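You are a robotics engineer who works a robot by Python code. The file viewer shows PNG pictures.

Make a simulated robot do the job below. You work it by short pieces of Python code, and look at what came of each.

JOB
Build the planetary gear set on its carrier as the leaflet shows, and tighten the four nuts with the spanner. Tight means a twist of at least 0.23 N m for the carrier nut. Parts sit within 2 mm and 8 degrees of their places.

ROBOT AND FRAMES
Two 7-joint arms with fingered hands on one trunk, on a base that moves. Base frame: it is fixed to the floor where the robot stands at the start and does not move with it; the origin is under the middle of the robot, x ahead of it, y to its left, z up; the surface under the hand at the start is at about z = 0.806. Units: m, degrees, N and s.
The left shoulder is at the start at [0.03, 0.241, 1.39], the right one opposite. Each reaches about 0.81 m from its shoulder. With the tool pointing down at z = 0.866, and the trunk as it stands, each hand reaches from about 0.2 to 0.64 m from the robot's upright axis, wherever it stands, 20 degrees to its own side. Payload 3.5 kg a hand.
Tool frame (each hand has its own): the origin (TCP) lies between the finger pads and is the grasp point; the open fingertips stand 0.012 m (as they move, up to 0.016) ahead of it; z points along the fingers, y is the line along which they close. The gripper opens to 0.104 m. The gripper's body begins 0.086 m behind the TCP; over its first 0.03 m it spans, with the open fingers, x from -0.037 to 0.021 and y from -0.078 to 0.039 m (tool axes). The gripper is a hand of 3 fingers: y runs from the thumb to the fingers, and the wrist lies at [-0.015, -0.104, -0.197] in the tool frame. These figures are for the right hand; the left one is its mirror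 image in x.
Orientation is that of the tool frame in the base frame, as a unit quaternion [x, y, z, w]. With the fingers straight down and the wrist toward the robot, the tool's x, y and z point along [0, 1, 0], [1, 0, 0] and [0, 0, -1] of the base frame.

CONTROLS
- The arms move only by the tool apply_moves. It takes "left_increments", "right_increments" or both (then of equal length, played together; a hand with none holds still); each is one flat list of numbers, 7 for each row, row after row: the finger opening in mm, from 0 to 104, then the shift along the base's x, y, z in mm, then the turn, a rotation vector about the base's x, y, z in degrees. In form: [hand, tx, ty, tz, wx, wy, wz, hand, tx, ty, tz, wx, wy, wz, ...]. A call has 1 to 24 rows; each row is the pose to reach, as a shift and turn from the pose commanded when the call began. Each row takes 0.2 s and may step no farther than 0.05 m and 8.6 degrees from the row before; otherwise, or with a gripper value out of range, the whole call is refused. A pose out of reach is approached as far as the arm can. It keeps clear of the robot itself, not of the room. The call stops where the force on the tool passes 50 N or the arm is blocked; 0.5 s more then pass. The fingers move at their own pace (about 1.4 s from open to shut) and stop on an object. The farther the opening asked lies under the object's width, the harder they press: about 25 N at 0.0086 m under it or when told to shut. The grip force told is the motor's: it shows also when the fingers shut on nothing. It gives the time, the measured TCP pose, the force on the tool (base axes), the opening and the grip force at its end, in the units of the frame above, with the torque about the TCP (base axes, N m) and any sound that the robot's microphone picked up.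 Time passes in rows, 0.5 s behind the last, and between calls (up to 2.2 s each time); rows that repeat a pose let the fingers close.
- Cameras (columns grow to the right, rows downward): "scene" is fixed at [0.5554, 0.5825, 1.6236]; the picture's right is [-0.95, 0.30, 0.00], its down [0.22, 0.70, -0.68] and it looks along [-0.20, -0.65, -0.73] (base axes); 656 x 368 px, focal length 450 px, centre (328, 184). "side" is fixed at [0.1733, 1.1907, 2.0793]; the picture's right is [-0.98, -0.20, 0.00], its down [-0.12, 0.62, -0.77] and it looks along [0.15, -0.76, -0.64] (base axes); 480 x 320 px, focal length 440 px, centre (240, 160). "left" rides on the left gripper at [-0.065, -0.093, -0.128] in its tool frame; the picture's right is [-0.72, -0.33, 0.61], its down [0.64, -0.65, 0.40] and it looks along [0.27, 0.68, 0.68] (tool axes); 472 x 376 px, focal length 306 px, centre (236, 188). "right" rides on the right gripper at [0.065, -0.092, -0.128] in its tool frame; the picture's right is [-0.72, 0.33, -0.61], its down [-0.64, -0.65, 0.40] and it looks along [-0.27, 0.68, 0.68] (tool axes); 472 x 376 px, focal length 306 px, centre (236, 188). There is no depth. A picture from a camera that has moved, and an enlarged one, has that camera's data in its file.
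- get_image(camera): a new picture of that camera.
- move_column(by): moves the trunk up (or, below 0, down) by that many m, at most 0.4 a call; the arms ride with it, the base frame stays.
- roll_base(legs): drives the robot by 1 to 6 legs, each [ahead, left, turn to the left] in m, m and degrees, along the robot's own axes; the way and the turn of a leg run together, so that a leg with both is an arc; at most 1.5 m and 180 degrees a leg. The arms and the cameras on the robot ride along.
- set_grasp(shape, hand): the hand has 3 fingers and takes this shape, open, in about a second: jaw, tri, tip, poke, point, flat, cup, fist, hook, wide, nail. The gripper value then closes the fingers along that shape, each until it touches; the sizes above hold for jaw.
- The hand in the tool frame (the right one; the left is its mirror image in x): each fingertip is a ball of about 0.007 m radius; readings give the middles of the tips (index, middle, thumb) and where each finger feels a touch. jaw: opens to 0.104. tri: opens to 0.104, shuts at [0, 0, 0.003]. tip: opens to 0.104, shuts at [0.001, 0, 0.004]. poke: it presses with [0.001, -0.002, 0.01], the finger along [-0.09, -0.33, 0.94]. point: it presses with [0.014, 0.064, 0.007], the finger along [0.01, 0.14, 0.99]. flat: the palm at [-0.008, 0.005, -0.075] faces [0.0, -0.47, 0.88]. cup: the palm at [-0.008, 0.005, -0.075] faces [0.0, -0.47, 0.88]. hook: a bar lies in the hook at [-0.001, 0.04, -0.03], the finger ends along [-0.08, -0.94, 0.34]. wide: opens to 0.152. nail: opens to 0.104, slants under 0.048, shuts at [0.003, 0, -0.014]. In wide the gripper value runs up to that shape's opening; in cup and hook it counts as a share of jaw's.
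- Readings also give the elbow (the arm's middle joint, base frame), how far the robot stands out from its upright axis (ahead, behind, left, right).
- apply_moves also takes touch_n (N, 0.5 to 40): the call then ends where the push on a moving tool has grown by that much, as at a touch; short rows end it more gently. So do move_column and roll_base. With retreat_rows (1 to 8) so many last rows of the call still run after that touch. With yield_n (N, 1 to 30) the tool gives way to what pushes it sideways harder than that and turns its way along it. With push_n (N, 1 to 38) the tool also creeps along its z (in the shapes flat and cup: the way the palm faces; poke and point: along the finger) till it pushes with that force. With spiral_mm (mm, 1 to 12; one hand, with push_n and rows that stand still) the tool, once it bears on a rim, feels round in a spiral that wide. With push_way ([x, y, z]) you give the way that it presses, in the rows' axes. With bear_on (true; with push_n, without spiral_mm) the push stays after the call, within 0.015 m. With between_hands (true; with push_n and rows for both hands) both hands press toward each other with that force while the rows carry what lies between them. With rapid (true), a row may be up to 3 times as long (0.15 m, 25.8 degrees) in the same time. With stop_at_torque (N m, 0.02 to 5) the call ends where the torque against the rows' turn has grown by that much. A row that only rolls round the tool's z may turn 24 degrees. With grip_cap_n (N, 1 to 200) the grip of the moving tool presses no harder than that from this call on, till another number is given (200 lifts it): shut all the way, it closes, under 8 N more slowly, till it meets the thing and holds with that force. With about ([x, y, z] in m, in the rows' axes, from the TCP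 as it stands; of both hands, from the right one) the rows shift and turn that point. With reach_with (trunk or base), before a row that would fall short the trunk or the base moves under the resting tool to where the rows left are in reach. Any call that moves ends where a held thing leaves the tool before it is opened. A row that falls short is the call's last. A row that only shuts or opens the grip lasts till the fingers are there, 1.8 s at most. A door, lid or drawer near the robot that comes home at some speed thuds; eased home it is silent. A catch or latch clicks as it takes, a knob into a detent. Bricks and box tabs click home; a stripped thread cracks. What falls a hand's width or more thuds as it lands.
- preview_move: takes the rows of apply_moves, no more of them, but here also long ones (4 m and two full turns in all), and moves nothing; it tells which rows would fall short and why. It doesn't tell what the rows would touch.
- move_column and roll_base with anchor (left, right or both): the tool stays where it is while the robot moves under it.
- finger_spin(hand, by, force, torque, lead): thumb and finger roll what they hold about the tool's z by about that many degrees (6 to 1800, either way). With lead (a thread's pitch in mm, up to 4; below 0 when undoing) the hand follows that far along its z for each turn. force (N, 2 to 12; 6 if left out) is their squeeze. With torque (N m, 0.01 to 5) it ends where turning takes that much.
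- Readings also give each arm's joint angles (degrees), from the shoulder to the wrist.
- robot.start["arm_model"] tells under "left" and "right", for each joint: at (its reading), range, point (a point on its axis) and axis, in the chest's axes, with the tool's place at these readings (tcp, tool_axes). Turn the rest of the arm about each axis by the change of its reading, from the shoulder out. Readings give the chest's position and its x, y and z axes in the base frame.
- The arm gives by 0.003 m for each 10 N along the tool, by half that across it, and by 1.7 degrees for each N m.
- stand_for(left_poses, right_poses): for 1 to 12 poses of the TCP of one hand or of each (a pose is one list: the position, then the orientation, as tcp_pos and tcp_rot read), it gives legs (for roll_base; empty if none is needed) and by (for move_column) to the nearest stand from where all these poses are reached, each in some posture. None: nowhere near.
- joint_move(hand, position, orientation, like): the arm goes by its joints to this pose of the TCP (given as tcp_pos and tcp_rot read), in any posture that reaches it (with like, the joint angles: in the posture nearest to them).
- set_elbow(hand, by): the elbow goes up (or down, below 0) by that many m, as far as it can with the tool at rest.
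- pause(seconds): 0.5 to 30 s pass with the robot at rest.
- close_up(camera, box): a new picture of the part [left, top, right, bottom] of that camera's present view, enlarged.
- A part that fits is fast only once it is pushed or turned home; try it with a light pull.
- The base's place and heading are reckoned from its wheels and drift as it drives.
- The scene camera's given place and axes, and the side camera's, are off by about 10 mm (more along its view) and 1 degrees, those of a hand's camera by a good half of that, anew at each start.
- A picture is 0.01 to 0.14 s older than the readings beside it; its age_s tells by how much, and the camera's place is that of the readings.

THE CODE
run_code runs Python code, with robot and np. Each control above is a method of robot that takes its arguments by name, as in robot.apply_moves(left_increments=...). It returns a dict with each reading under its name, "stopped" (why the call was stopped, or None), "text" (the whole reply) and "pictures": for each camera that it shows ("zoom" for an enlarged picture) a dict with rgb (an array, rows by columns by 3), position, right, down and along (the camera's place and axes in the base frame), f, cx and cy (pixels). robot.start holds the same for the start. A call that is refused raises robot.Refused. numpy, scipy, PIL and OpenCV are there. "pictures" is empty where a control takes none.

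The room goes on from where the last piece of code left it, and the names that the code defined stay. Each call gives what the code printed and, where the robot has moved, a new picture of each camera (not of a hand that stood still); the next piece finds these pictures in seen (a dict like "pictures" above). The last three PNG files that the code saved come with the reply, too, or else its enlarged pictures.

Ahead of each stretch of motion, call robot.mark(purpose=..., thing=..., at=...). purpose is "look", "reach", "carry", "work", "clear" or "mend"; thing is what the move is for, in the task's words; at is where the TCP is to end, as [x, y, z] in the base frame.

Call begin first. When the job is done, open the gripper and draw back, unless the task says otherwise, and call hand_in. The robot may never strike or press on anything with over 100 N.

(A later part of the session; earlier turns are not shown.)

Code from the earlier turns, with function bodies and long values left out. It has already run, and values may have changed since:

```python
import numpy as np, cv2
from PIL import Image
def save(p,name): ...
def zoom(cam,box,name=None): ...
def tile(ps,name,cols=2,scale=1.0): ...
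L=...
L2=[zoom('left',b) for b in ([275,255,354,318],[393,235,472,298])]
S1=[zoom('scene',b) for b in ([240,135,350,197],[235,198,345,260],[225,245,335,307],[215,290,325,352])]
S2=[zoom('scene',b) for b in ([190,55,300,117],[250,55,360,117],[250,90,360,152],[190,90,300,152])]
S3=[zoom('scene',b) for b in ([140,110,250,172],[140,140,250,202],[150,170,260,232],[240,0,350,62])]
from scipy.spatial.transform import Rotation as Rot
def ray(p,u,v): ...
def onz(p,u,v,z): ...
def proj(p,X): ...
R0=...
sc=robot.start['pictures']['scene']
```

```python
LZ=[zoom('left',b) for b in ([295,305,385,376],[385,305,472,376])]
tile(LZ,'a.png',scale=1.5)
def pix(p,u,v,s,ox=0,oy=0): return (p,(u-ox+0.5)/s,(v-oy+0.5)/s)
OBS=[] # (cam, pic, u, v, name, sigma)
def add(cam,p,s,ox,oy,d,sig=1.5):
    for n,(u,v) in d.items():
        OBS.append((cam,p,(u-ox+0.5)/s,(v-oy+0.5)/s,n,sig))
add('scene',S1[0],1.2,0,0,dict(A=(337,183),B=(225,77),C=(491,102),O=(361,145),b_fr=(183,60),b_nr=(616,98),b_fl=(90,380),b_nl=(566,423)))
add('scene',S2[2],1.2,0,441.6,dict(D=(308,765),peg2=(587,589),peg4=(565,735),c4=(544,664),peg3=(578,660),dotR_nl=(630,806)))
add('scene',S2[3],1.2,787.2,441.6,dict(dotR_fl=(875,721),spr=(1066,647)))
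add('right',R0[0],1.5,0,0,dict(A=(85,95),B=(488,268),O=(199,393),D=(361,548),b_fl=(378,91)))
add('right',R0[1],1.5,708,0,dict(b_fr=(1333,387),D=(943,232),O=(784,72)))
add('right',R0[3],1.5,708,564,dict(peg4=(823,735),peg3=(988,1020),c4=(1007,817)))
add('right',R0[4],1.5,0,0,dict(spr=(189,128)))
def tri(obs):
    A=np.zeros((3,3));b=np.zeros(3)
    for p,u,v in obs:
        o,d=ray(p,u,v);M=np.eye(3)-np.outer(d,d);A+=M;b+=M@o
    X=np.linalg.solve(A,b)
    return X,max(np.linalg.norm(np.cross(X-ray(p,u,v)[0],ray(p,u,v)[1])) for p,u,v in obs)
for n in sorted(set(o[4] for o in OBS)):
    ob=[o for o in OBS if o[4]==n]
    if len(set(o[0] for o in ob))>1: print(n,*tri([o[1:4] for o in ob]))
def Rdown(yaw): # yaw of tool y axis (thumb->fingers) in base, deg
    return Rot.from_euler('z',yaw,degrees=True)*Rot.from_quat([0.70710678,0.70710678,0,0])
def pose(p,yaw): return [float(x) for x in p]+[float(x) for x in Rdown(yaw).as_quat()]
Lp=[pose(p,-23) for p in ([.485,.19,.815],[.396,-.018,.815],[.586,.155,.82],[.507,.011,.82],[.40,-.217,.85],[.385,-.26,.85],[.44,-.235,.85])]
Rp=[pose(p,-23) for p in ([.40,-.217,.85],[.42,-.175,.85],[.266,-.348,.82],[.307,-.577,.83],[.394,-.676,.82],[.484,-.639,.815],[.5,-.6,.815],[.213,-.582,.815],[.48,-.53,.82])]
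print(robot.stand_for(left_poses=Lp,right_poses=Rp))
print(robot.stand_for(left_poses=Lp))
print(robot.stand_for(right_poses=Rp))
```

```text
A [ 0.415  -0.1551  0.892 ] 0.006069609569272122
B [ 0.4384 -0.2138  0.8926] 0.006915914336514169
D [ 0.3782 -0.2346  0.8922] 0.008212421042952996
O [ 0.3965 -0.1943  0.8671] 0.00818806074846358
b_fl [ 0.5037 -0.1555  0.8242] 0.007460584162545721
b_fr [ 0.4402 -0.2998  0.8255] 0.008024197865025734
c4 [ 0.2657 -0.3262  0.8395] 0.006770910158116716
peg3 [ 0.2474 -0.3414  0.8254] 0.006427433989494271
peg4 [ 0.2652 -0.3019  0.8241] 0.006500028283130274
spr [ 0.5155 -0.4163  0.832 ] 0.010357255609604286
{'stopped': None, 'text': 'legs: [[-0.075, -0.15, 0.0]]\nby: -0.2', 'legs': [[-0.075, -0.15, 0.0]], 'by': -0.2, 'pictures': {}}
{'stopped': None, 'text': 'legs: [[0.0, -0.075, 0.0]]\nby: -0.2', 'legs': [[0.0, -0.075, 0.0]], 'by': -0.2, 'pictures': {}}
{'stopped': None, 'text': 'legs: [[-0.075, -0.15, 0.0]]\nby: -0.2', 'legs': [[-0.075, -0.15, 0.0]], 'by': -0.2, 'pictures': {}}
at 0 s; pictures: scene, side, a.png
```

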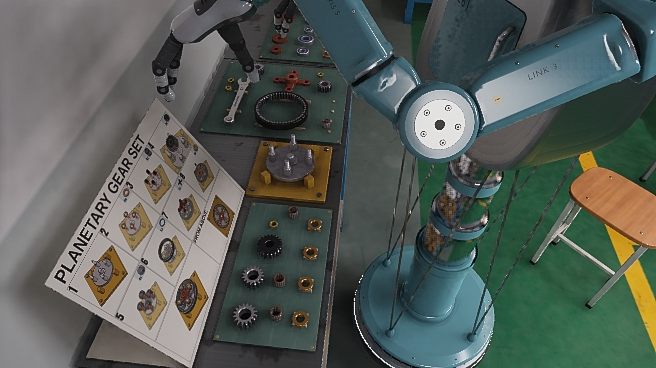

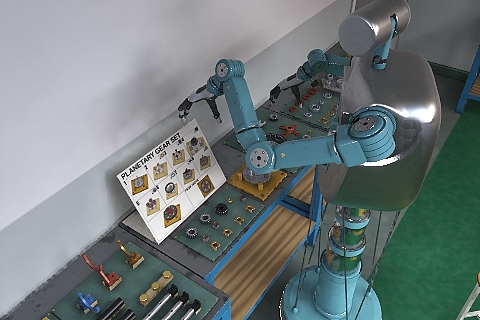

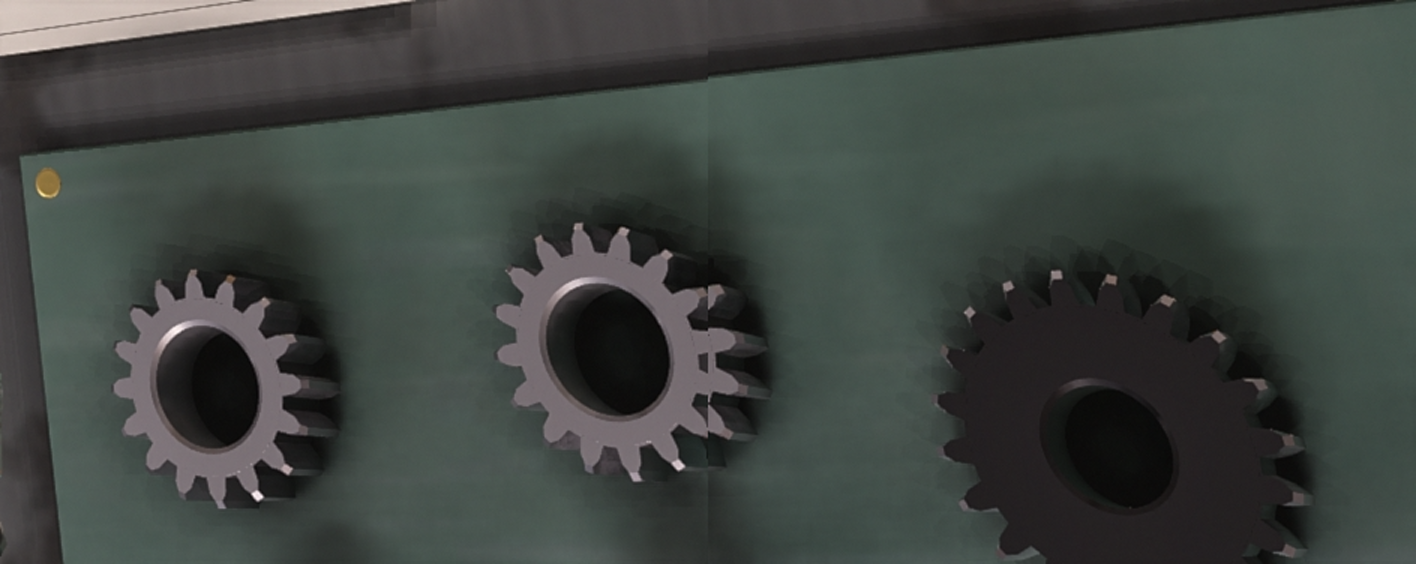

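```python
AM=robot.start['arm_model']
def rotm(ax,a):
    K=np.array([[0,-ax[2],ax[1]],[ax[2],0,-ax[0]],[-ax[1],ax[0],0]]);return np.eye(3)+np.sin(a)*K+(1-np.cos(a))*K@K
_M={h:dict(at=np.array(AM[h]['at']),pt=np.array(AM[h]['point']),ax=np.array(AM[h]['axis'])/np.linalg.norm(AM[h]['axis'],axis=1)[:,None],tcp=np.array(AM[h]['tcp']),R=np.array(AM[h]['tool_axes']).T,rng=np.array(AM[h]['range'])) for h in AM}
def fk(h,q,cp,cR,jac=False):
    m=_M[h];R=cR.copy();t=np.array(cp,float);P=[];A=[]
    for i in range(7):
        P.append(R@m['pt'][i]+t);A.append(R@m['ax'][i])
        Ri=rotm(m['ax'][i],np.radians(q[i]-m['at'][i]))
        t=t+R@(m['pt'][i]-Ri@m['pt'][i]);R=R@Ri
    p=R@m['tcp']+t;Rt=R@m['R']
    if jac:
        P=np.array(P);A=np.array(A)
        return p,Rt,np.vstack([np.cross(A,p-P).T,A.T]),P
    return p,Rt
def ik(h,p,R,cp,cR,q0,it=80,margin=3):
    m=_M[h];q=np.array(q0,float);lo=m['rng'][:,0]+margin;hi=m['rng'][:,1]-margin;mid=(lo+hi)/2;half=(hi-lo)/2
    for k in range(it):
        pp,Rt,J,P=fk(h,q,cp,cR,True)
        e=np.r_[p-pp,0.2*Rot.from_matrix(R@Rt.T).as_rotvec()];J=J.copy();J[3:]*=0.2
        Ji=J.T@np.linalg.inv(J@J.T+1e-4*np.eye(6))
        g=-((q-mid)/half)**5*0.3*(k<it-20)
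        dq=Ji@e+(np.eye(7)-Ji@J)@g
        dq*=min(1,0.25/np.abs(dq).max())
        q=np.clip(q+np.degrees(dq),lo,hi)
    pp,Rt,J,P=fk(h,q,cp,cR,True)
    return q,np.linalg.norm(p-pp)+0.2*Rot.from_matrix(R@Rt.T).magnitude(),P
s=robot.start
cp=np.array(s['chest position']);cR=np.array(s['chest axes']).T
print(fk('left',s['left_joint angles'],cp,cR)[0],fk('right',s['right_joint angles'],cp,cR)[0])
# bench direction from the mats and bolts
for p,s_,pts in ((S1[0],1.2,[(183,60),(616,98),(90,380),(566,423)]),):
    Q=np.array([onz(p,u/s_,v/s_,0.82) for u,v in pts]);print(Q)
    for i,j in((1,0),(3,2)): d=Q[j]-Q[i];print(np.degrees(np.arctan2(d[1],d[0])),np.linalg.norm(d))
    for i,j in((0,2),(1,3)): d=Q[j]-Q[i];print(np.degrees(np.arctan2(d[1],d[0]))-90,np.linalg.norm(d))
for u,v in((326,360),(340,220),(352,95)): print('edge',onz(sc,u,v,.806))
for u,v in((193,366),(245,193)): print('leaflet foot',onz(sc,u,v,.806))
sd=robot.start['pictures']['side']
print('leaflet top',tri([(sc,45,286),(sd,116,176)]),tri([(sc,157,97),(sd,195,119)]))
ang=np.radians(-23.5);U=np.array([np.cos(ang),np.sin(ang),0]);V=np.array([-np.sin(ang),np.cos(ang),0])
def uv(p): return np.array([p@U,p@V,p[2]])
tests={'left':dict(w1=[.485,.20,.815],w4=[.396,-.008,.815],pl2=[.586,.165,.82],car=[.40,-.2,.85],carH=[.40,-.2,.93]),
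 'right':dict(car=[.40,-.2,.85],carH=[.4,-.2,.93],c4=[.266,-.33,.82],pl4=[.394,-.66,.82],n2=[.484,-.62,.815],n4=[.213,-.565,.815],sp=[.48,-.51,.82])}
for dz in (-0.15,-0.25):
  for dv in (-0.05,-0.12):
    print('dz',dz,'dv',dv)
    for h in tests:
        for n,p in tests[h].items():
            b=uv(np.array(p))-[0,dv,0];ok=[]
            for yaw in range(-120,121,20):
                q,e,P=ik(h,b,Rdown(yaw).as_matrix(),cp+[0,0,dz],cR,[20,30,0,90,20,-70,20],it=50)
                if e<0.002: ok.append(yaw)
            print(' ',h,n,b.round(2),ok)
```

```text
[0.5502 0.0321 1.2415] [ 0.3053 -0.3529  1.0856]
[[ 0.4452 -0.3141  0.82  ]
 [ 0.2978 -0.2457  0.82  ]
 [ 0.5092 -0.166   0.82  ]
 [ 0.3614 -0.0989  0.82  ]]
-24.91112290156759 0.1624370210357093
-24.431191865410963 0.16229967316313573
-23.376510826429254 0.16137605336905142
-23.414674759127735 0.1600132783803112
edge [0.4622 0.2766 0.806 ]
edge [ 0.3351 -0.0211  0.806 ]
edge [ 0.1477 -0.464   0.806 ]
leaflet foot [0.6936 0.2146 0.806 ]
leaflet foot [ 0.5284 -0.1694  0.806 ]
leaflet top (array([0.8386, 0.1377, 1.0442]), np.float64(0.007225031949476783)) (array([ 0.668 , -0.3043,  1.0214]), np.float64(0.004306669730142144))
dz -0.15 dv -0.05
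  left w1 [0.37 0.43 0.82] [-120, -100, -80, -60, -40, -20, 0, 20, 40, 60, 80, 100, 120]
  left w4 [0.37 0.2  0.82] [-120, -100, -80, -60, -40, -20, 0, 20, 40, 60, 80, 100]
  left pl2 [0.47 0.43 0.82] [-80, -60, -40, -20, 0, 20, 40, 60, 80, 100, 120]
  left car [0.45 0.03 0.85] [-120, -100, -80, -60, -40, -20, 0, 20, 40, 60]
  left carH [0.45 0.03 0.93] [-120, -100, -80, -60, -40, -20, 0, 20, 40]
  right car [0.45 0.03 0.85] [-60, -40, -20, 0, 20, 40, 60, 80, 100, 120]
  right carH [0.45 0.03 0.93] [-20, 0, 20, 40, 60, 80, 100, 120]
  right c4 [ 0.38 -0.15  0.82] [-80, -60, -40, -20, 0, 20, 40, 60, 80, 100, 120]
  right pl4 [ 0.62 -0.4   0.82] [-60, -40, -20, 0]
  right n2 [ 0.69 -0.33  0.82] []
  right n4 [ 0.42 -0.38  0.82] [-120, -100, -80, -60, -40, -20, 0, 20, 40, 60, 80, 100, 120]
  right sp [ 0.64 -0.23  0.82] [-40, -20, 0, 20]
dz -0.15 dv -0.12
  left w1 [0.37 0.5  0.82] [-120, -100, -80, -60, -40, -20, 0, 20, 40, 60, 80, 100, 120]
  left w4 [0.37 0.27 0.82] [-120, -100, -80, -60, -40, -20, 0, 20, 40, 60, 80, 100]
  left pl2 [0.47 0.5  0.82] [-60, -40, -20, 0, 20, 40, 60, 80, 100, 120]
  left car [0.45 0.1  0.85] [-120, -100, -80, -60, -40, -20, 0, 20, 40, 60]
  left carH [0.45 0.1  0.93] [-120, -100, -80, -60, -40, -20, 0, 20, 40]
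  right car [0.45 0.1  0.85] [-20, 0, 20, 40, 60, 80, 100, 120]
  right carH [0.45 0.1  0.93] [-20, 0, 20, 40, 60, 80, 100, 120]
  right c4 [ 0.38 -0.08  0.82] [-60, -40, -20, 0, 20, 40, 60, 80, 100, 120]
  right pl4 [ 0.62 -0.33  0.82] [-60, -40, -20, 0, 20]
  right n2 [ 0.69 -0.26  0.82] []
  right n4 [ 0.42 -0.31  0.82] [-120, -100, -80, -60, -40, -20, 0, 20, 40, 60, 80, 100, 120]
  right sp [ 0.64 -0.16  0.82] [-20, 0, 20]
dz -0.25 dv -0.05
  left w1 [0.37 0.43 0.82] [-120, -100, -80, -60, -40, -20, 0, 20, 40, 60, 80, 100, 120]
  left w4 [0.37 0.2  0.82] [-120, -100, -80, -60, -40, -20, 0, 20, 40, 60]
  left pl2 [0.47 0.43 0.82] [-100, -80, -60, -40, -20, 0, 20, 40, 60, 80, 100, 120]
  left car [0.45 0.03 0.85] [-120, -100, -80, -60, -40, -20, 0, 20]
  left carH [0.45 0.03 0.93] [-120, -100, -80, -60, -40, -20, 0]
  right car [0.45 0.03 0.85] [-20, 0, 20, 40, 60, 80, 100, 120]
  right carH [0.45 0.03 0.93] [0, 20, 40, 60, 80, 100, 120]
  right c4 [ 0.38 -0.15  0.82] [-60, -40, -20, 0, 20, 40, 60, 80, 100, 120]
  right pl4 [ 0.62 -0.4   0.82] [-80, -60, -40, -20, 0, 20]
  right n2 [ 0.69 -0.33  0.82] [-20, 0]
  right n4 [ 0.42 -0.38  0.82] [-120, -100, -80, -60, -40, -20, 0, 20, 40, 60, 80, 100, 120]
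  right sp [ 0.64 -0.23  0.82] [-60, -40, -20, 0, 20, 40]
dz -0.25 dv -0.12
  left w1 [0.37 0.5  0.82] [-120, -100, -80, -60, -40, -20, 0, 20, 40, 60, 80, 100, 120]
  left w4 [0.37 0.27 0.82] [-120, -100, -80, -60, -40, -20, 0, 20, 40, 60, 80]
  left pl2 [0.47 0.5  0.82] [-60, -40, -20, 0, 20, 40, 60, 80, 100, 120]
  left car [0.45 0.1  0.85] [-120, -100, -80, -60, -40, -20, 0, 20, 40]
  left carH [0.45 0.1  0.93] [-120, -100, -80, -60, -40, -20, 0]
  right car [0.45 0.1  0.85] [-20, 0, 20, 40, 60, 80, 100, 120]
  right carH [0.45 0.1  0.93] [-20, 0, 20, 40, 60, 80, 100, 120]
  right c4 [ 0.38 -0.08  0.82] [-40, -20, 0, 20, 40, 60, 80, 100, 120]
  right pl4 [ 0.62 -0.33  0.82] [-80, -60, -40, -20, 0, 20, 40]
  right n2 [ 0.69 -0.26  0.82] [-20, 0, 20]
  right n4 [ 0.42 -0.31  0.82] [-100, -80, -60, -40, -20, 0, 20, 40, 60, 80, 100, 120]
  right sp [ 0.64 -0.16  0.82] [-40, -20, 0, 20, 40]
at 0 s; pictures: none, as the robot has not moved
```

```python
robot.mark(purpose="reach",thing="washer",at=[0.395,-0.005,0.82])
r=robot.roll_base(legs=[[0.0,-0.04,-23.5]])
print(r['text'])
r=robot.move_column(by=-0.18)
print(r['text'])
ST=r
```

```text
clock: 2.0
left_tcp_pos: [0.5057, -0.2318, 1.2422]
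left_tcp_rot: [0.838, 0.546, 0.0, 0.001]
left_wrist_force: [0.7, 0.9, -0.5]
left_ft_torque: [-0.01, -0.02, -0.02]
left_opening: 0.1038
left_finger_force: 0.1
left_shape: jaw
left_fingertips: [[-0.0066, 0.057, 0.0031], [0.0118, 0.0596, 0.0042], [-0.0002, -0.0592, 0.0017]]
left_joint angles: [63.0, -1.0, -37.8, 87.2, 14.6, -107.0, 39.8]
left_elbow: [0.3581, 0.0381, 1.2668]
right_tcp_pos: [0.1264, -0.4837, 1.087]
right_tcp_rot: [0.838, 0.546, 0.0, 0.0]
right_wrist_force: [-0.9, -0.1, -0.1]
right_ft_torque: [0.02, -0.01, 0.0]
right_opening: 0.1035
right_finger_force: 0.0
right_shape: jaw
right_fingertips: [[0.0054, 0.0579, 0.0033], [-0.0108, 0.0593, 0.0041], [0.0006, -0.0588, 0.0021]]
right_joint angles: [-28.8, 45.6, 22.9, 143.5, 38.9, -76.9, 24.9]
right_elbow: [-0.2432, -0.4385, 1.2026]
trunk travel left (down, up): [-0.485, 0.269]
robot x, y, heading: [-0.0093, -0.0384, -23.9]
stands out: [0.625, 0.24, 0.303, 0.54]
chest position: [-0.0007, -0.0429, 1.3896]
chest axes: [[0.9135, -0.4059, -0.0269], [0.4061, 0.9138, 0.0003], [0.0244, -0.0112, 0.9996]]
clock: 4.7
left_tcp_pos: [0.5072, -0.2311, 1.0627]
left_tcp_rot: [0.838, 0.546, 0.0, 0.002]
left_wrist_force: [-0.2, -1.3, 0.7]
left_ft_torque: [0.01, 0.0, -0.02]
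left_opening: 0.1038
left_finger_force: 0.0
left_shape: jaw
left_fingertips: [[-0.0066, 0.057, 0.0031], [0.0118, 0.0596, 0.0042], [-0.0002, -0.0592, 0.0017]]
left_joint angles: [60.5, -7.9, -29.8, 96.6, 1.6, -114.6, 31.4]
left_elbow: [0.3563, 0.0023, 1.0525]
right_tcp_pos: [0.1293, -0.4851, 0.8828]
right_tcp_rot: [0.838, 0.544, -0.024, -0.035]
right_wrist_force: [0.5, 0.0, -0.1]
right_ft_torque: [-0.03, 0.02, -0.02]
right_opening: 0.1035
right_finger_force: 0.0
right_shape: jaw
right_fingertips: [[0.0054, 0.0579, 0.0033], [-0.0108, 0.0593, 0.0041], [0.0006, -0.0588, 0.0021]]
right_joint angles: [-28.5, 44.0, 23.7, 144.0, 38.9, -77.7, 23.6]
right_elbow: [-0.227, -0.4423, 1.0241]
trunk travel left (down, up): [-0.305, 0.449]
robot x, y, heading: [-0.0094, -0.0385, -23.9]
stands out: [0.625, 0.24, 0.3, 0.534]
chest position: [0.0328, -0.0562, 1.2112]
chest axes: [[0.9067, -0.4033, -0.1234], [0.4064, 0.9137, 0.0001], [0.1127, -0.0502, 0.9924]]
at 5 s; pictures: scene, right, left, side
```

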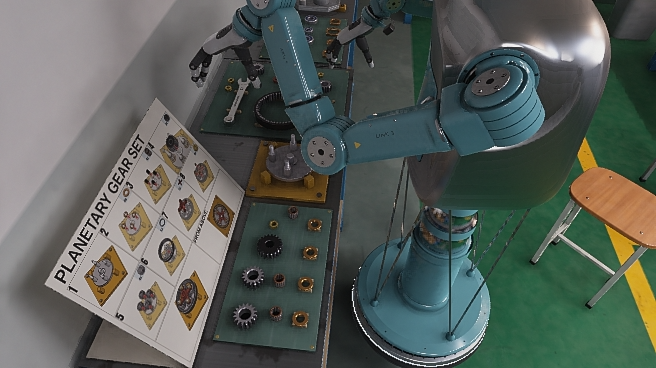

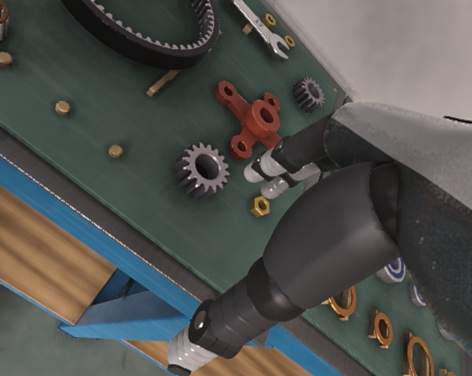

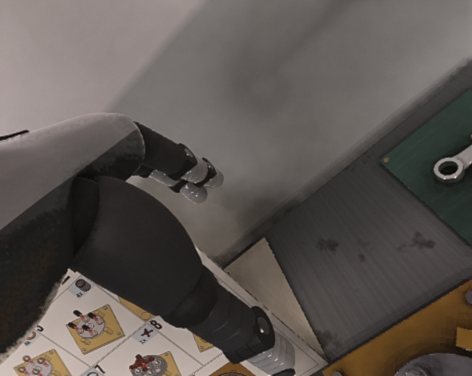

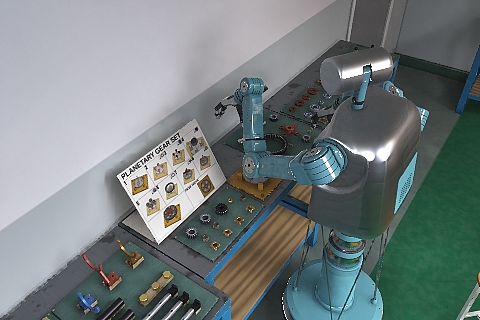

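```python
print({k:v for k,v in ST.items() if k not in('text','pictures')})
print({k:v for k,v in seen['left'].items() if k!='rgb'})
L1=[zoom('left',b) for b in ([375,135,472,212],[380,290,472,376],[160,140,240,204])]
R1=[zoom('right',b) for b in ([0,40,130,170],[165,130,285,225],[205,70,335,165],[225,0,310,68])]
tile(L1,'a.png',scale=1.5);tile(R1,'b.png',scale=1.5)
S4=[zoom('scene',b) for b in ([190,55,300,117],[260,270,370,332])]
tile(S4,'c.png',scale=1.2)
```

```text
{'stopped': None, 'clock': 4.7, 'left_tcp_pos': [0.5072, -0.2311, 1.0627], 'left_tcp_rot': [0.838, 0.546, 0.0, 0.002], 'left_wrist_force': [-0.2, -1.3, 0.7], 'left_ft_torque': [0.01, 0.0, -0.02], 'left_opening': 0.1038, 'left_finger_force': 0.0, 'left_shape': 'jaw', 'left_fingertips': [[-0.0066, 0.057, 0.0031], [0.0118, 0.0596, 0.0042], [-0.0002, -0.0592, 0.0017]], 'left_joint angles': [60.5, -7.9, -29.8, 96.6, 1.6, -114.6, 31.4], 'left_elbow': [0.3563, 0.0023, 1.0525], 'right_tcp_pos': [0.1293, -0.4851, 0.8828], 'right_tcp_rot': [0.838, 0.544, -0.024, -0.035], 'right_wrist_force': [0.5, 0.0, -0.1], 'right_ft_torque': [-0.03, 0.02, -0.02], 'right_opening': 0.1035, 'right_finger_force': 0.0, 'right_shape': 'jaw', 'right_fingertips': [[0.0054, 0.0579, 0.0033], [-0.0108, 0.0593, 0.0041], [0.0006, -0.0588, 0.0021]], 'right_joint angles': [-28.5, 44.0, 23.7, 144.0, 38.9, -77.7, 23.6], 'right_elbow': [-0.227, -0.4423, 1.0241], 'trunk travel left (down, up)': [-0.305, 0.449], 'robot x, y, heading': [-0.0094, -0.0385, -23.9], 'stands out': [0.625, 0.24, 0.3, 0.534], 'chest position': [0.0328, -0.0562, 1.2112], 'chest axes': [[0.9067, -0.4033, -0.1234], [0.4064, 0.9137, 0.0001], [0.1127, -0.0502, 0.9924]]}
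{'position': array([ 0.3956, -0.2538,  1.1921]), 'right': array([-0.5902, -0.5248, -0.6133]), 'down': array([-0.3352,  0.8505, -0.4052]), 'along': array([ 0.7344, -0.0335, -0.6779]), 'f': 306.5, 'cx': 236.0, 'cy': 188.0, 'age_s': 0.104}
at 5 s; pictures: a.png, b.png, c.png
```

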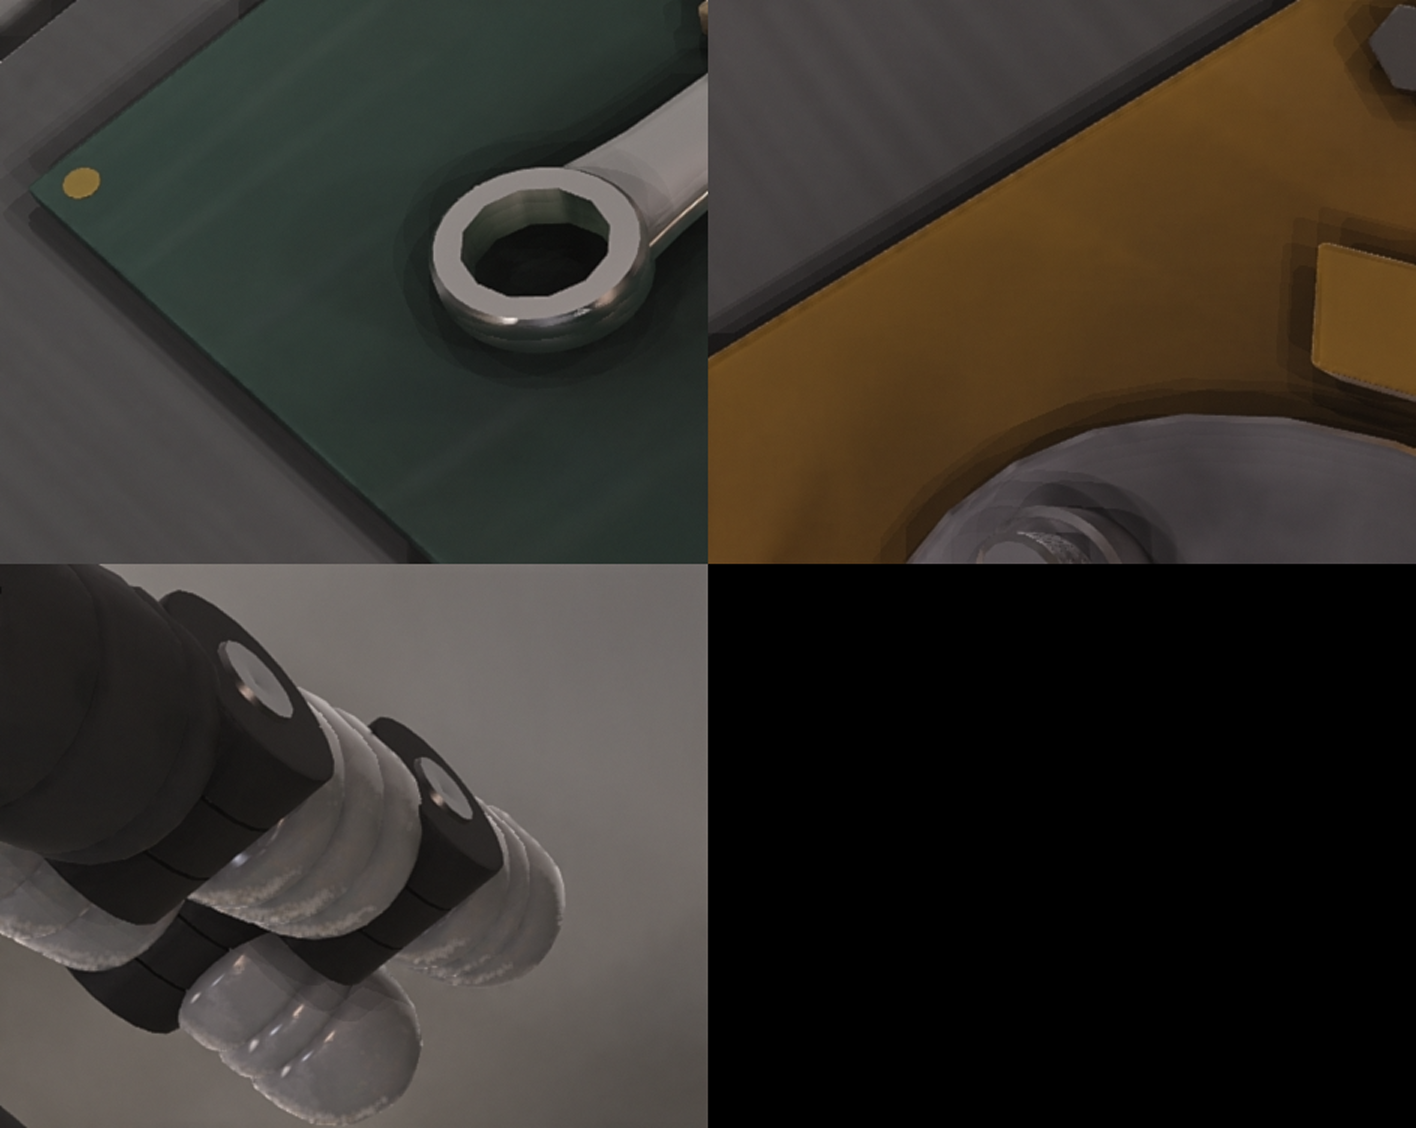

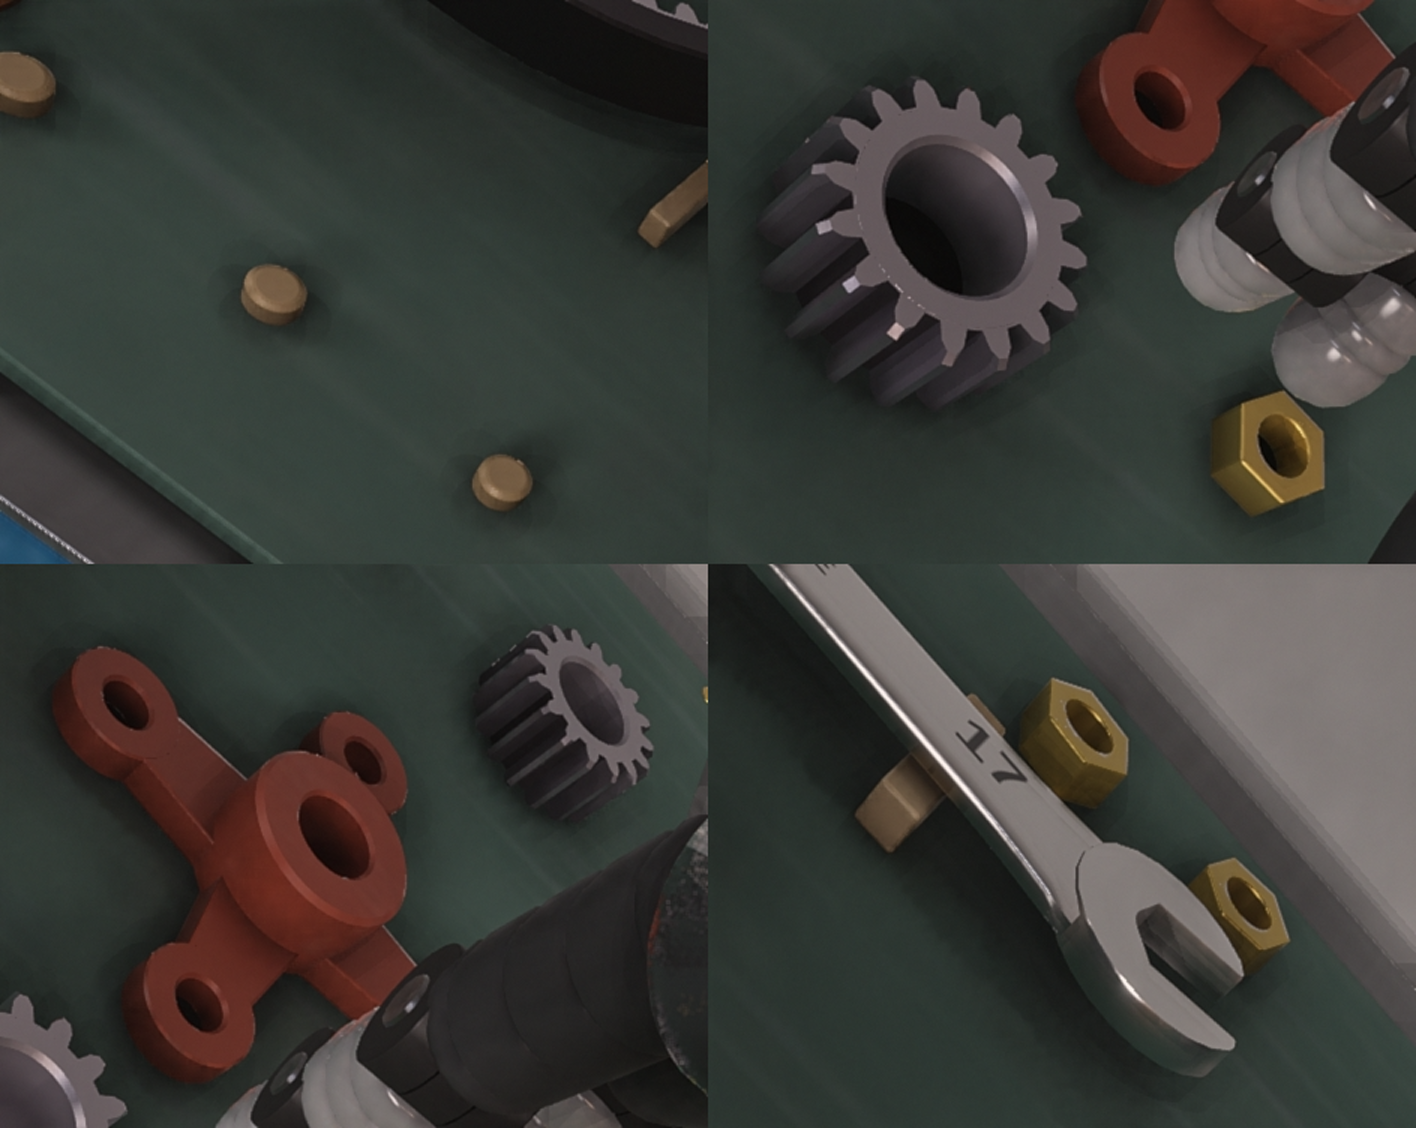

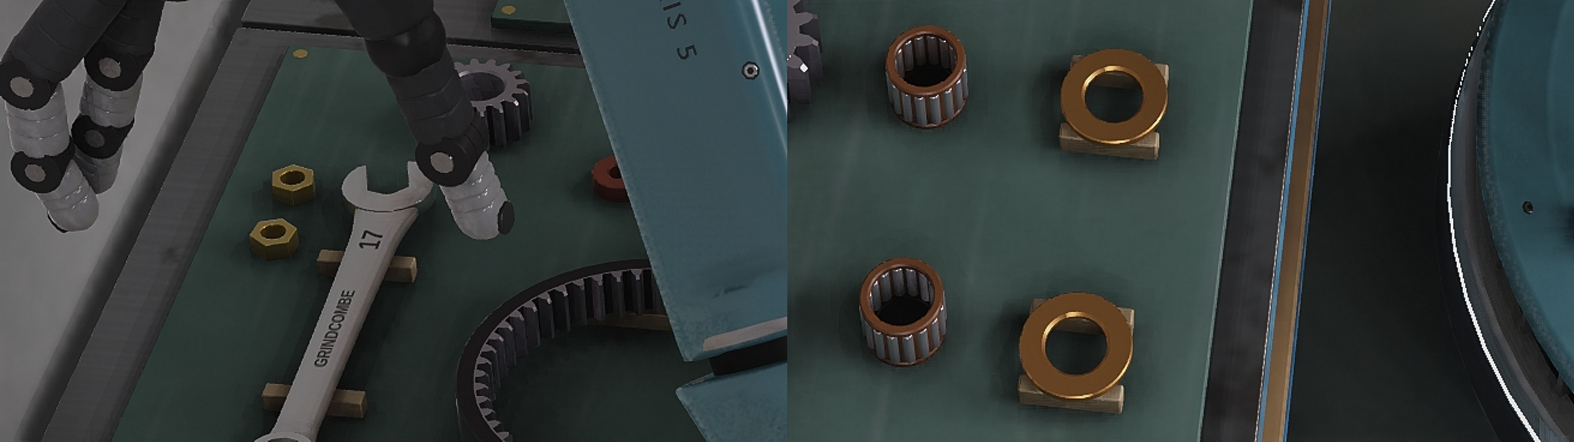

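```python
add('left',L1[0],1.5,0,0,dict(dotR_fl=(81,183),spr=(536,243)))
add('right',R1[0],1.5,0,0,dict(peg2=(274,288),peg1=(502,477),peg3=(18,78)))
add('right',R1[1],1.5,708,0,dict(pl3=(958,215),n4=(1283,446)))
add('right',R1[2],1.5,0,564,dict(spd=(334,835),sp_l=(125,701),sp_n=(198,1003),sp_f=(363,763),pl4=(592,703)))
add('right',R1[3],1.5,708,564,dict(n3=(1089,726),n2=(1248,904)))
for o in OBS[-14:]: o[1]['epoch']=1
add('scene',S2[2],1.2,0,441.6,dict(peg1=(597,521)))
add('scene',S2[1],1.2,787.2,0,dict(pl3=(1319,205),n4=(1292,136),spd=(1083,153),sp_l=(981,171),sp_n=(1189,190),sp_r=(1103,122),sp_ll=(1066,243)))
OBS[:]=[o for o in OBS if not(o[0]=='scene' and o[4] in('sp_l','sp_ll'))]
add('scene',S2[1],1.2,787.2,0,dict(sp_f=(981,171),sp_l=(1066,243)))
add('scene',S2[0],1.2,0,0,dict(n2=(293,177),n3=(273,231),dotR_fr=(300,53)))
add('right',R0[5],1.5,708,0,dict(pl4=(1289,444)))
add('left',LZ[0],1.5,0,0,dict(dotL_fl=(48,183),pl2=(205,387),pl1=(608,349)))
add('left',LZ[1],1.5,708,0,dict(sun=(1109,446)))
add('scene',S1[1],1.2,787.2,0,dict(sun=(1036,326),n1=(1064,182),c3=(1203,87),w4=(1356,184),w3=(1326,385),dotL_fr=(924,45),dotL_nr=(1460,96)))
add('scene',S1[2],1.2,0,441.6,dict(pl1=(201,653),c2=(388,678),w2=(576,714)))
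add('scene',S1[3],1.2,787.2,441.6,dict(pl2=(1002,611),c1=(1223,592),w1=(1396,643),dotL_fl=(805,774),dotL_nl=(1479,848)))

BY=-23.9  # bench yaw in base frame
def RB(y): return Rdown(BY+y)
ang=np.radians(BY);U=np.array([np.cos(ang),np.sin(ang),0]);V=np.array([-np.sin(ang),np.cos(ang),0]);Z=np.array([0,0,1.])
CMD={}
def meas(h,r=None):
    r=r or ST
    return np.array(r[h+'_tcp_pos']),Rot.from_quat(r[h+'_tcp_rot'])
for h in('left','right'):
    p,R=meas(h);CMD[h]=dict(p=p,R=R,g=104.)
def upd(r):
    global ST
    ST=r;return r
def show(r=None,hs=('left',)):
    r=r or ST
    print('t',r['clock'],'stopped:',r['stopped'])
    for h in hs:
        p,R=meas(h,r);e=(R*Rdown(BY).inv()).as_euler('xyz',degrees=True)
        print(' ',h,p,'tilt/yaw',e.round(2),'cmd-meas mm',((CMD[h]['p']-p)*1e3).round(1),'F',r[h+'_wrist_force'],'T',r[h+'_ft_torque'],'open',r[h+'_opening'],'grip',r[h+'_finger_force'])
        print('   tips',r[h+'_fingertips'],'q',r[h+'_joint angles'])
    known=('clock','trunk','robot x','stands out','chest')
    for l in r['text'].split('\n'):
        k=l.split(':')[0]
        if k.startswith(known): continue
        if any(k==h+'_'+s for h in('left','right') for s in('tcp_pos','tcp_rot','wrist_force','ft_torque','opening','finger_force','shape','fingertips','joint angles','elbow')): continue
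        print('   |',l)
def path(h,wps,step=0.035,rstep=7.5,nmin=1,ease=True,blend=0.03):
    """wps: list of (p,R,g) (None keeps). returns list of (p,R,g) rows on a rounded path"""
    c=CMD[h];P=[c['p']];Rs=[c['R']];G=[c['g']]
    for p,R,g in wps:
        P.append(P[-1] if p is None else np.array(p,float));Rs.append(Rs[-1] if R is None else R);G.append(G[-1] if g is None else g)
    P=np.array(P)
    W=np.array([(R*Rs[0].inv()).as_rotvec(degrees=True) for R in Rs])
    X=np.c_[P,W,G]
    # round corners
    pts=[X[0]]
    for i in range(1,len(X)-1):
        la=np.linalg.norm(P[i]-P[i-1]);lb=np.linalg.norm(P[i+1]-P[i])
        if blend>0 and la>1e-4 and lb>1e-4:
            a=X[i]+(X[i-1]-X[i])*min(0.45,blend/la);b=X[i]+(X[i+1]-X[i])*min(0.45,blend/lb)
            for t in np.linspace(0,1,9): pts.append((1-t)**2*a+2*t*(1-t)*X[i]+t*t*b)
        else: pts.append(X[i])
    pts.append(X[-1]);pts=np.array(pts)
    d=np.diff(pts,axis=0);cost=np.maximum(np.maximum(np.linalg.norm(d[:,:3],axis=1)/step,np.linalg.norm(d[:,3:6],axis=1)/rstep),1e-6)
    s=np.r_[0,np.cumsum(cost)];T=s[-1]
    if ease and T>1.5:
        n=max(nmin,int(np.ceil(T+1.6)));w=np.ones(n);w[0]=0.5;w[-1]=0.25;w[-2]=0.65
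    else:
        n=max(nmin,int(np.ceil(T-1e-6)));w=np.ones(n)
    ss=np.cumsum(w)/w.sum()*T
    Y=np.array([np.interp(ss,s,pts[:,k]) for k in range(7)]).T
    return [(y[:3],Rot.from_rotvec(y[3:6],degrees=True)*Rs[0],y[6]) for y in Y]
def incs(h,rows):
    c=CMD[h];out=[]
    for p,R,g in rows:
        out+=[float(g)]+[float(x) for x in (p-c['p'])*1e3]+[float(x) for x in (R*c['R'].inv()).as_rotvec(degrees=True)]
    return out
def play(rows,resync=None,**kw):
    """rows: dict hand->rows"""
    n=max(len(v) for v in rows.values())
    rows={h:list(v)+[v[-1]]*(n-len(v)) for h,v in rows.items()}
    for i in range(0,n,24):
        part={h:v[i:i+24] for h,v in rows.items()}
        r=upd(robot.apply_moves(**{h+'_increments':incs(h,v) for h,v in part.items()},**kw))
        for h,v in part.items():
            CMD[h]=dict(p=v[-1][0].copy(),R=v[-1][1],g=v[-1][2])
            if r['stopped'] or resync or 'push_n' in kw or 'yield_n' in kw:
                CMD[h]['p']=meas(h)[0]
                if r['stopped'] and max((w[1]*v[0][1].inv()).magnitude() for w in v)>0.005 or 'yield_n' in kw: CMD[h]['R']=meas(h)[1]
        if r['stopped']: break
    return r
def go(h,wps,hold=0,step=0.035,rstep=7.5,nmin=1,ease=True,blend=0.03,**kw):
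    rows=path(h,wps,step,rstep,nmin,ease,blend);rows+= [rows[-1]]*hold
    return play({h:rows},**kw)
def prev(h,wps,**kw):
    rows=path(h,wps,**kw)
    if len(rows)>24: rows=[rows[int(i)] for i in np.linspace(0,len(rows)-1,24)]
    t=robot.preview_move(**{h+'_increments':incs(h,rows)})['text'];print('preview:',t);return t
def grasp(h,shape):
    upd(robot.set_grasp(shape=shape,hand=h));CMD[h]['g']=152. if shape=='wide' else 104.
robot.mark(purpose="reach",thing="washer",at=[0.395,-0.005,0.82])
grasp('left','tip');show()
w=[([0.40,-0.165,0.975],RB(0),46)]
prev('left',w)
go('left',w);show()
```

```text
t 5.6 stopped: None
  left [ 0.5074 -0.231   1.0624] tilt/yaw [-0.1  -0.06  0.07] cmd-meas mm [-0.2 -0.1  0.3] F [0.2, 0.0, 0.0] T [0.01, 0.0, -0.01] open 0.0978 grip 0.1
   tips [[-0.0003, 0.0576, 0.0018], [0.009, -0.0022, -0.0457], [-0.0002, -0.0592, 0.0017]] q [60.5, -7.9, -29.8, 96.5, 1.6, -114.6, 31.4]
preview: every row is in reach
left fingertips at the last pose, as now bent (base frame): [[0.453, -0.189, 0.972], [0.399, -0.155, 1.021], [0.344, -0.141, 0.973]]
t 7.4 stopped: None
  left [ 0.4003 -0.1651  0.9744] tilt/yaw [-0.19 -0.12  0.07] cmd-meas mm [-0.3  0.1  0.6] F [-0.4, 0.5, 0.0] T [0.03, 0.0, -0.02] open 0.0481 grip 1.1
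   tips [[0.0, 0.0304, 0.0036], [0.0091, -0.0044, -0.0477], [-0.0003, -0.0319, 0.0034]] q [60.8, 18.9, -63.2, 126.7, 25.8, -115.0, 73.9]
   | left joints allow a turn about the tool's z of: [250.0, -80.0]
at 7 s; pictures: scene, left, side
```

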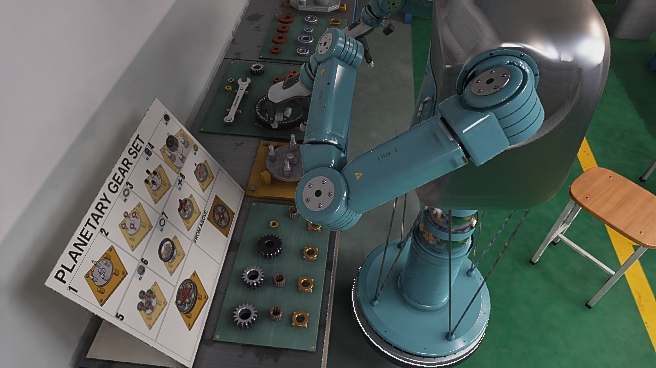

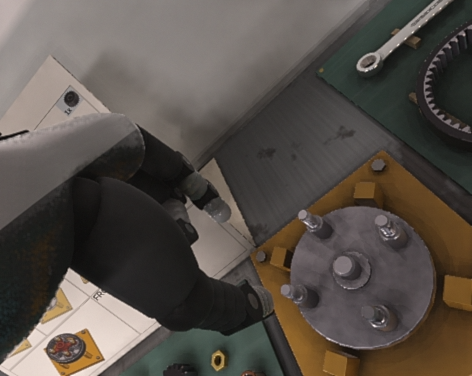

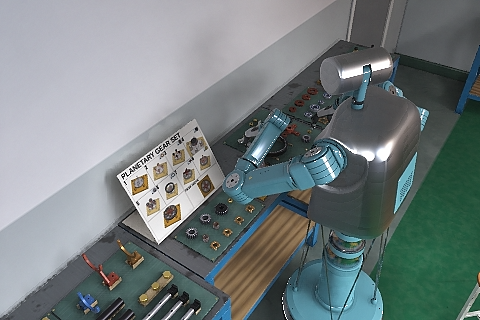

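```python
L2=[zoom('left',b) for b in ([270,200,370,280],[345,200,445,280],[270,262,370,342],[330,272,430,352],[305,35,405,115],[190,326,270,376])]
for p in L2: p['epoch']=1
L2b=[zoom('left',b) for b in ([340,130,420,194],[185,180,285,325])]
for p in L2b: p['epoch']=1
tile(L2[:4],'a.png',scale=1.5);tile(L2[4:]+L2b,'b.png',scale=1.5)
print(ST['left_elbow'])
```

```text
[0.4012, 0.1247, 1.045]
at 7 s; pictures: a.png, b.png
```

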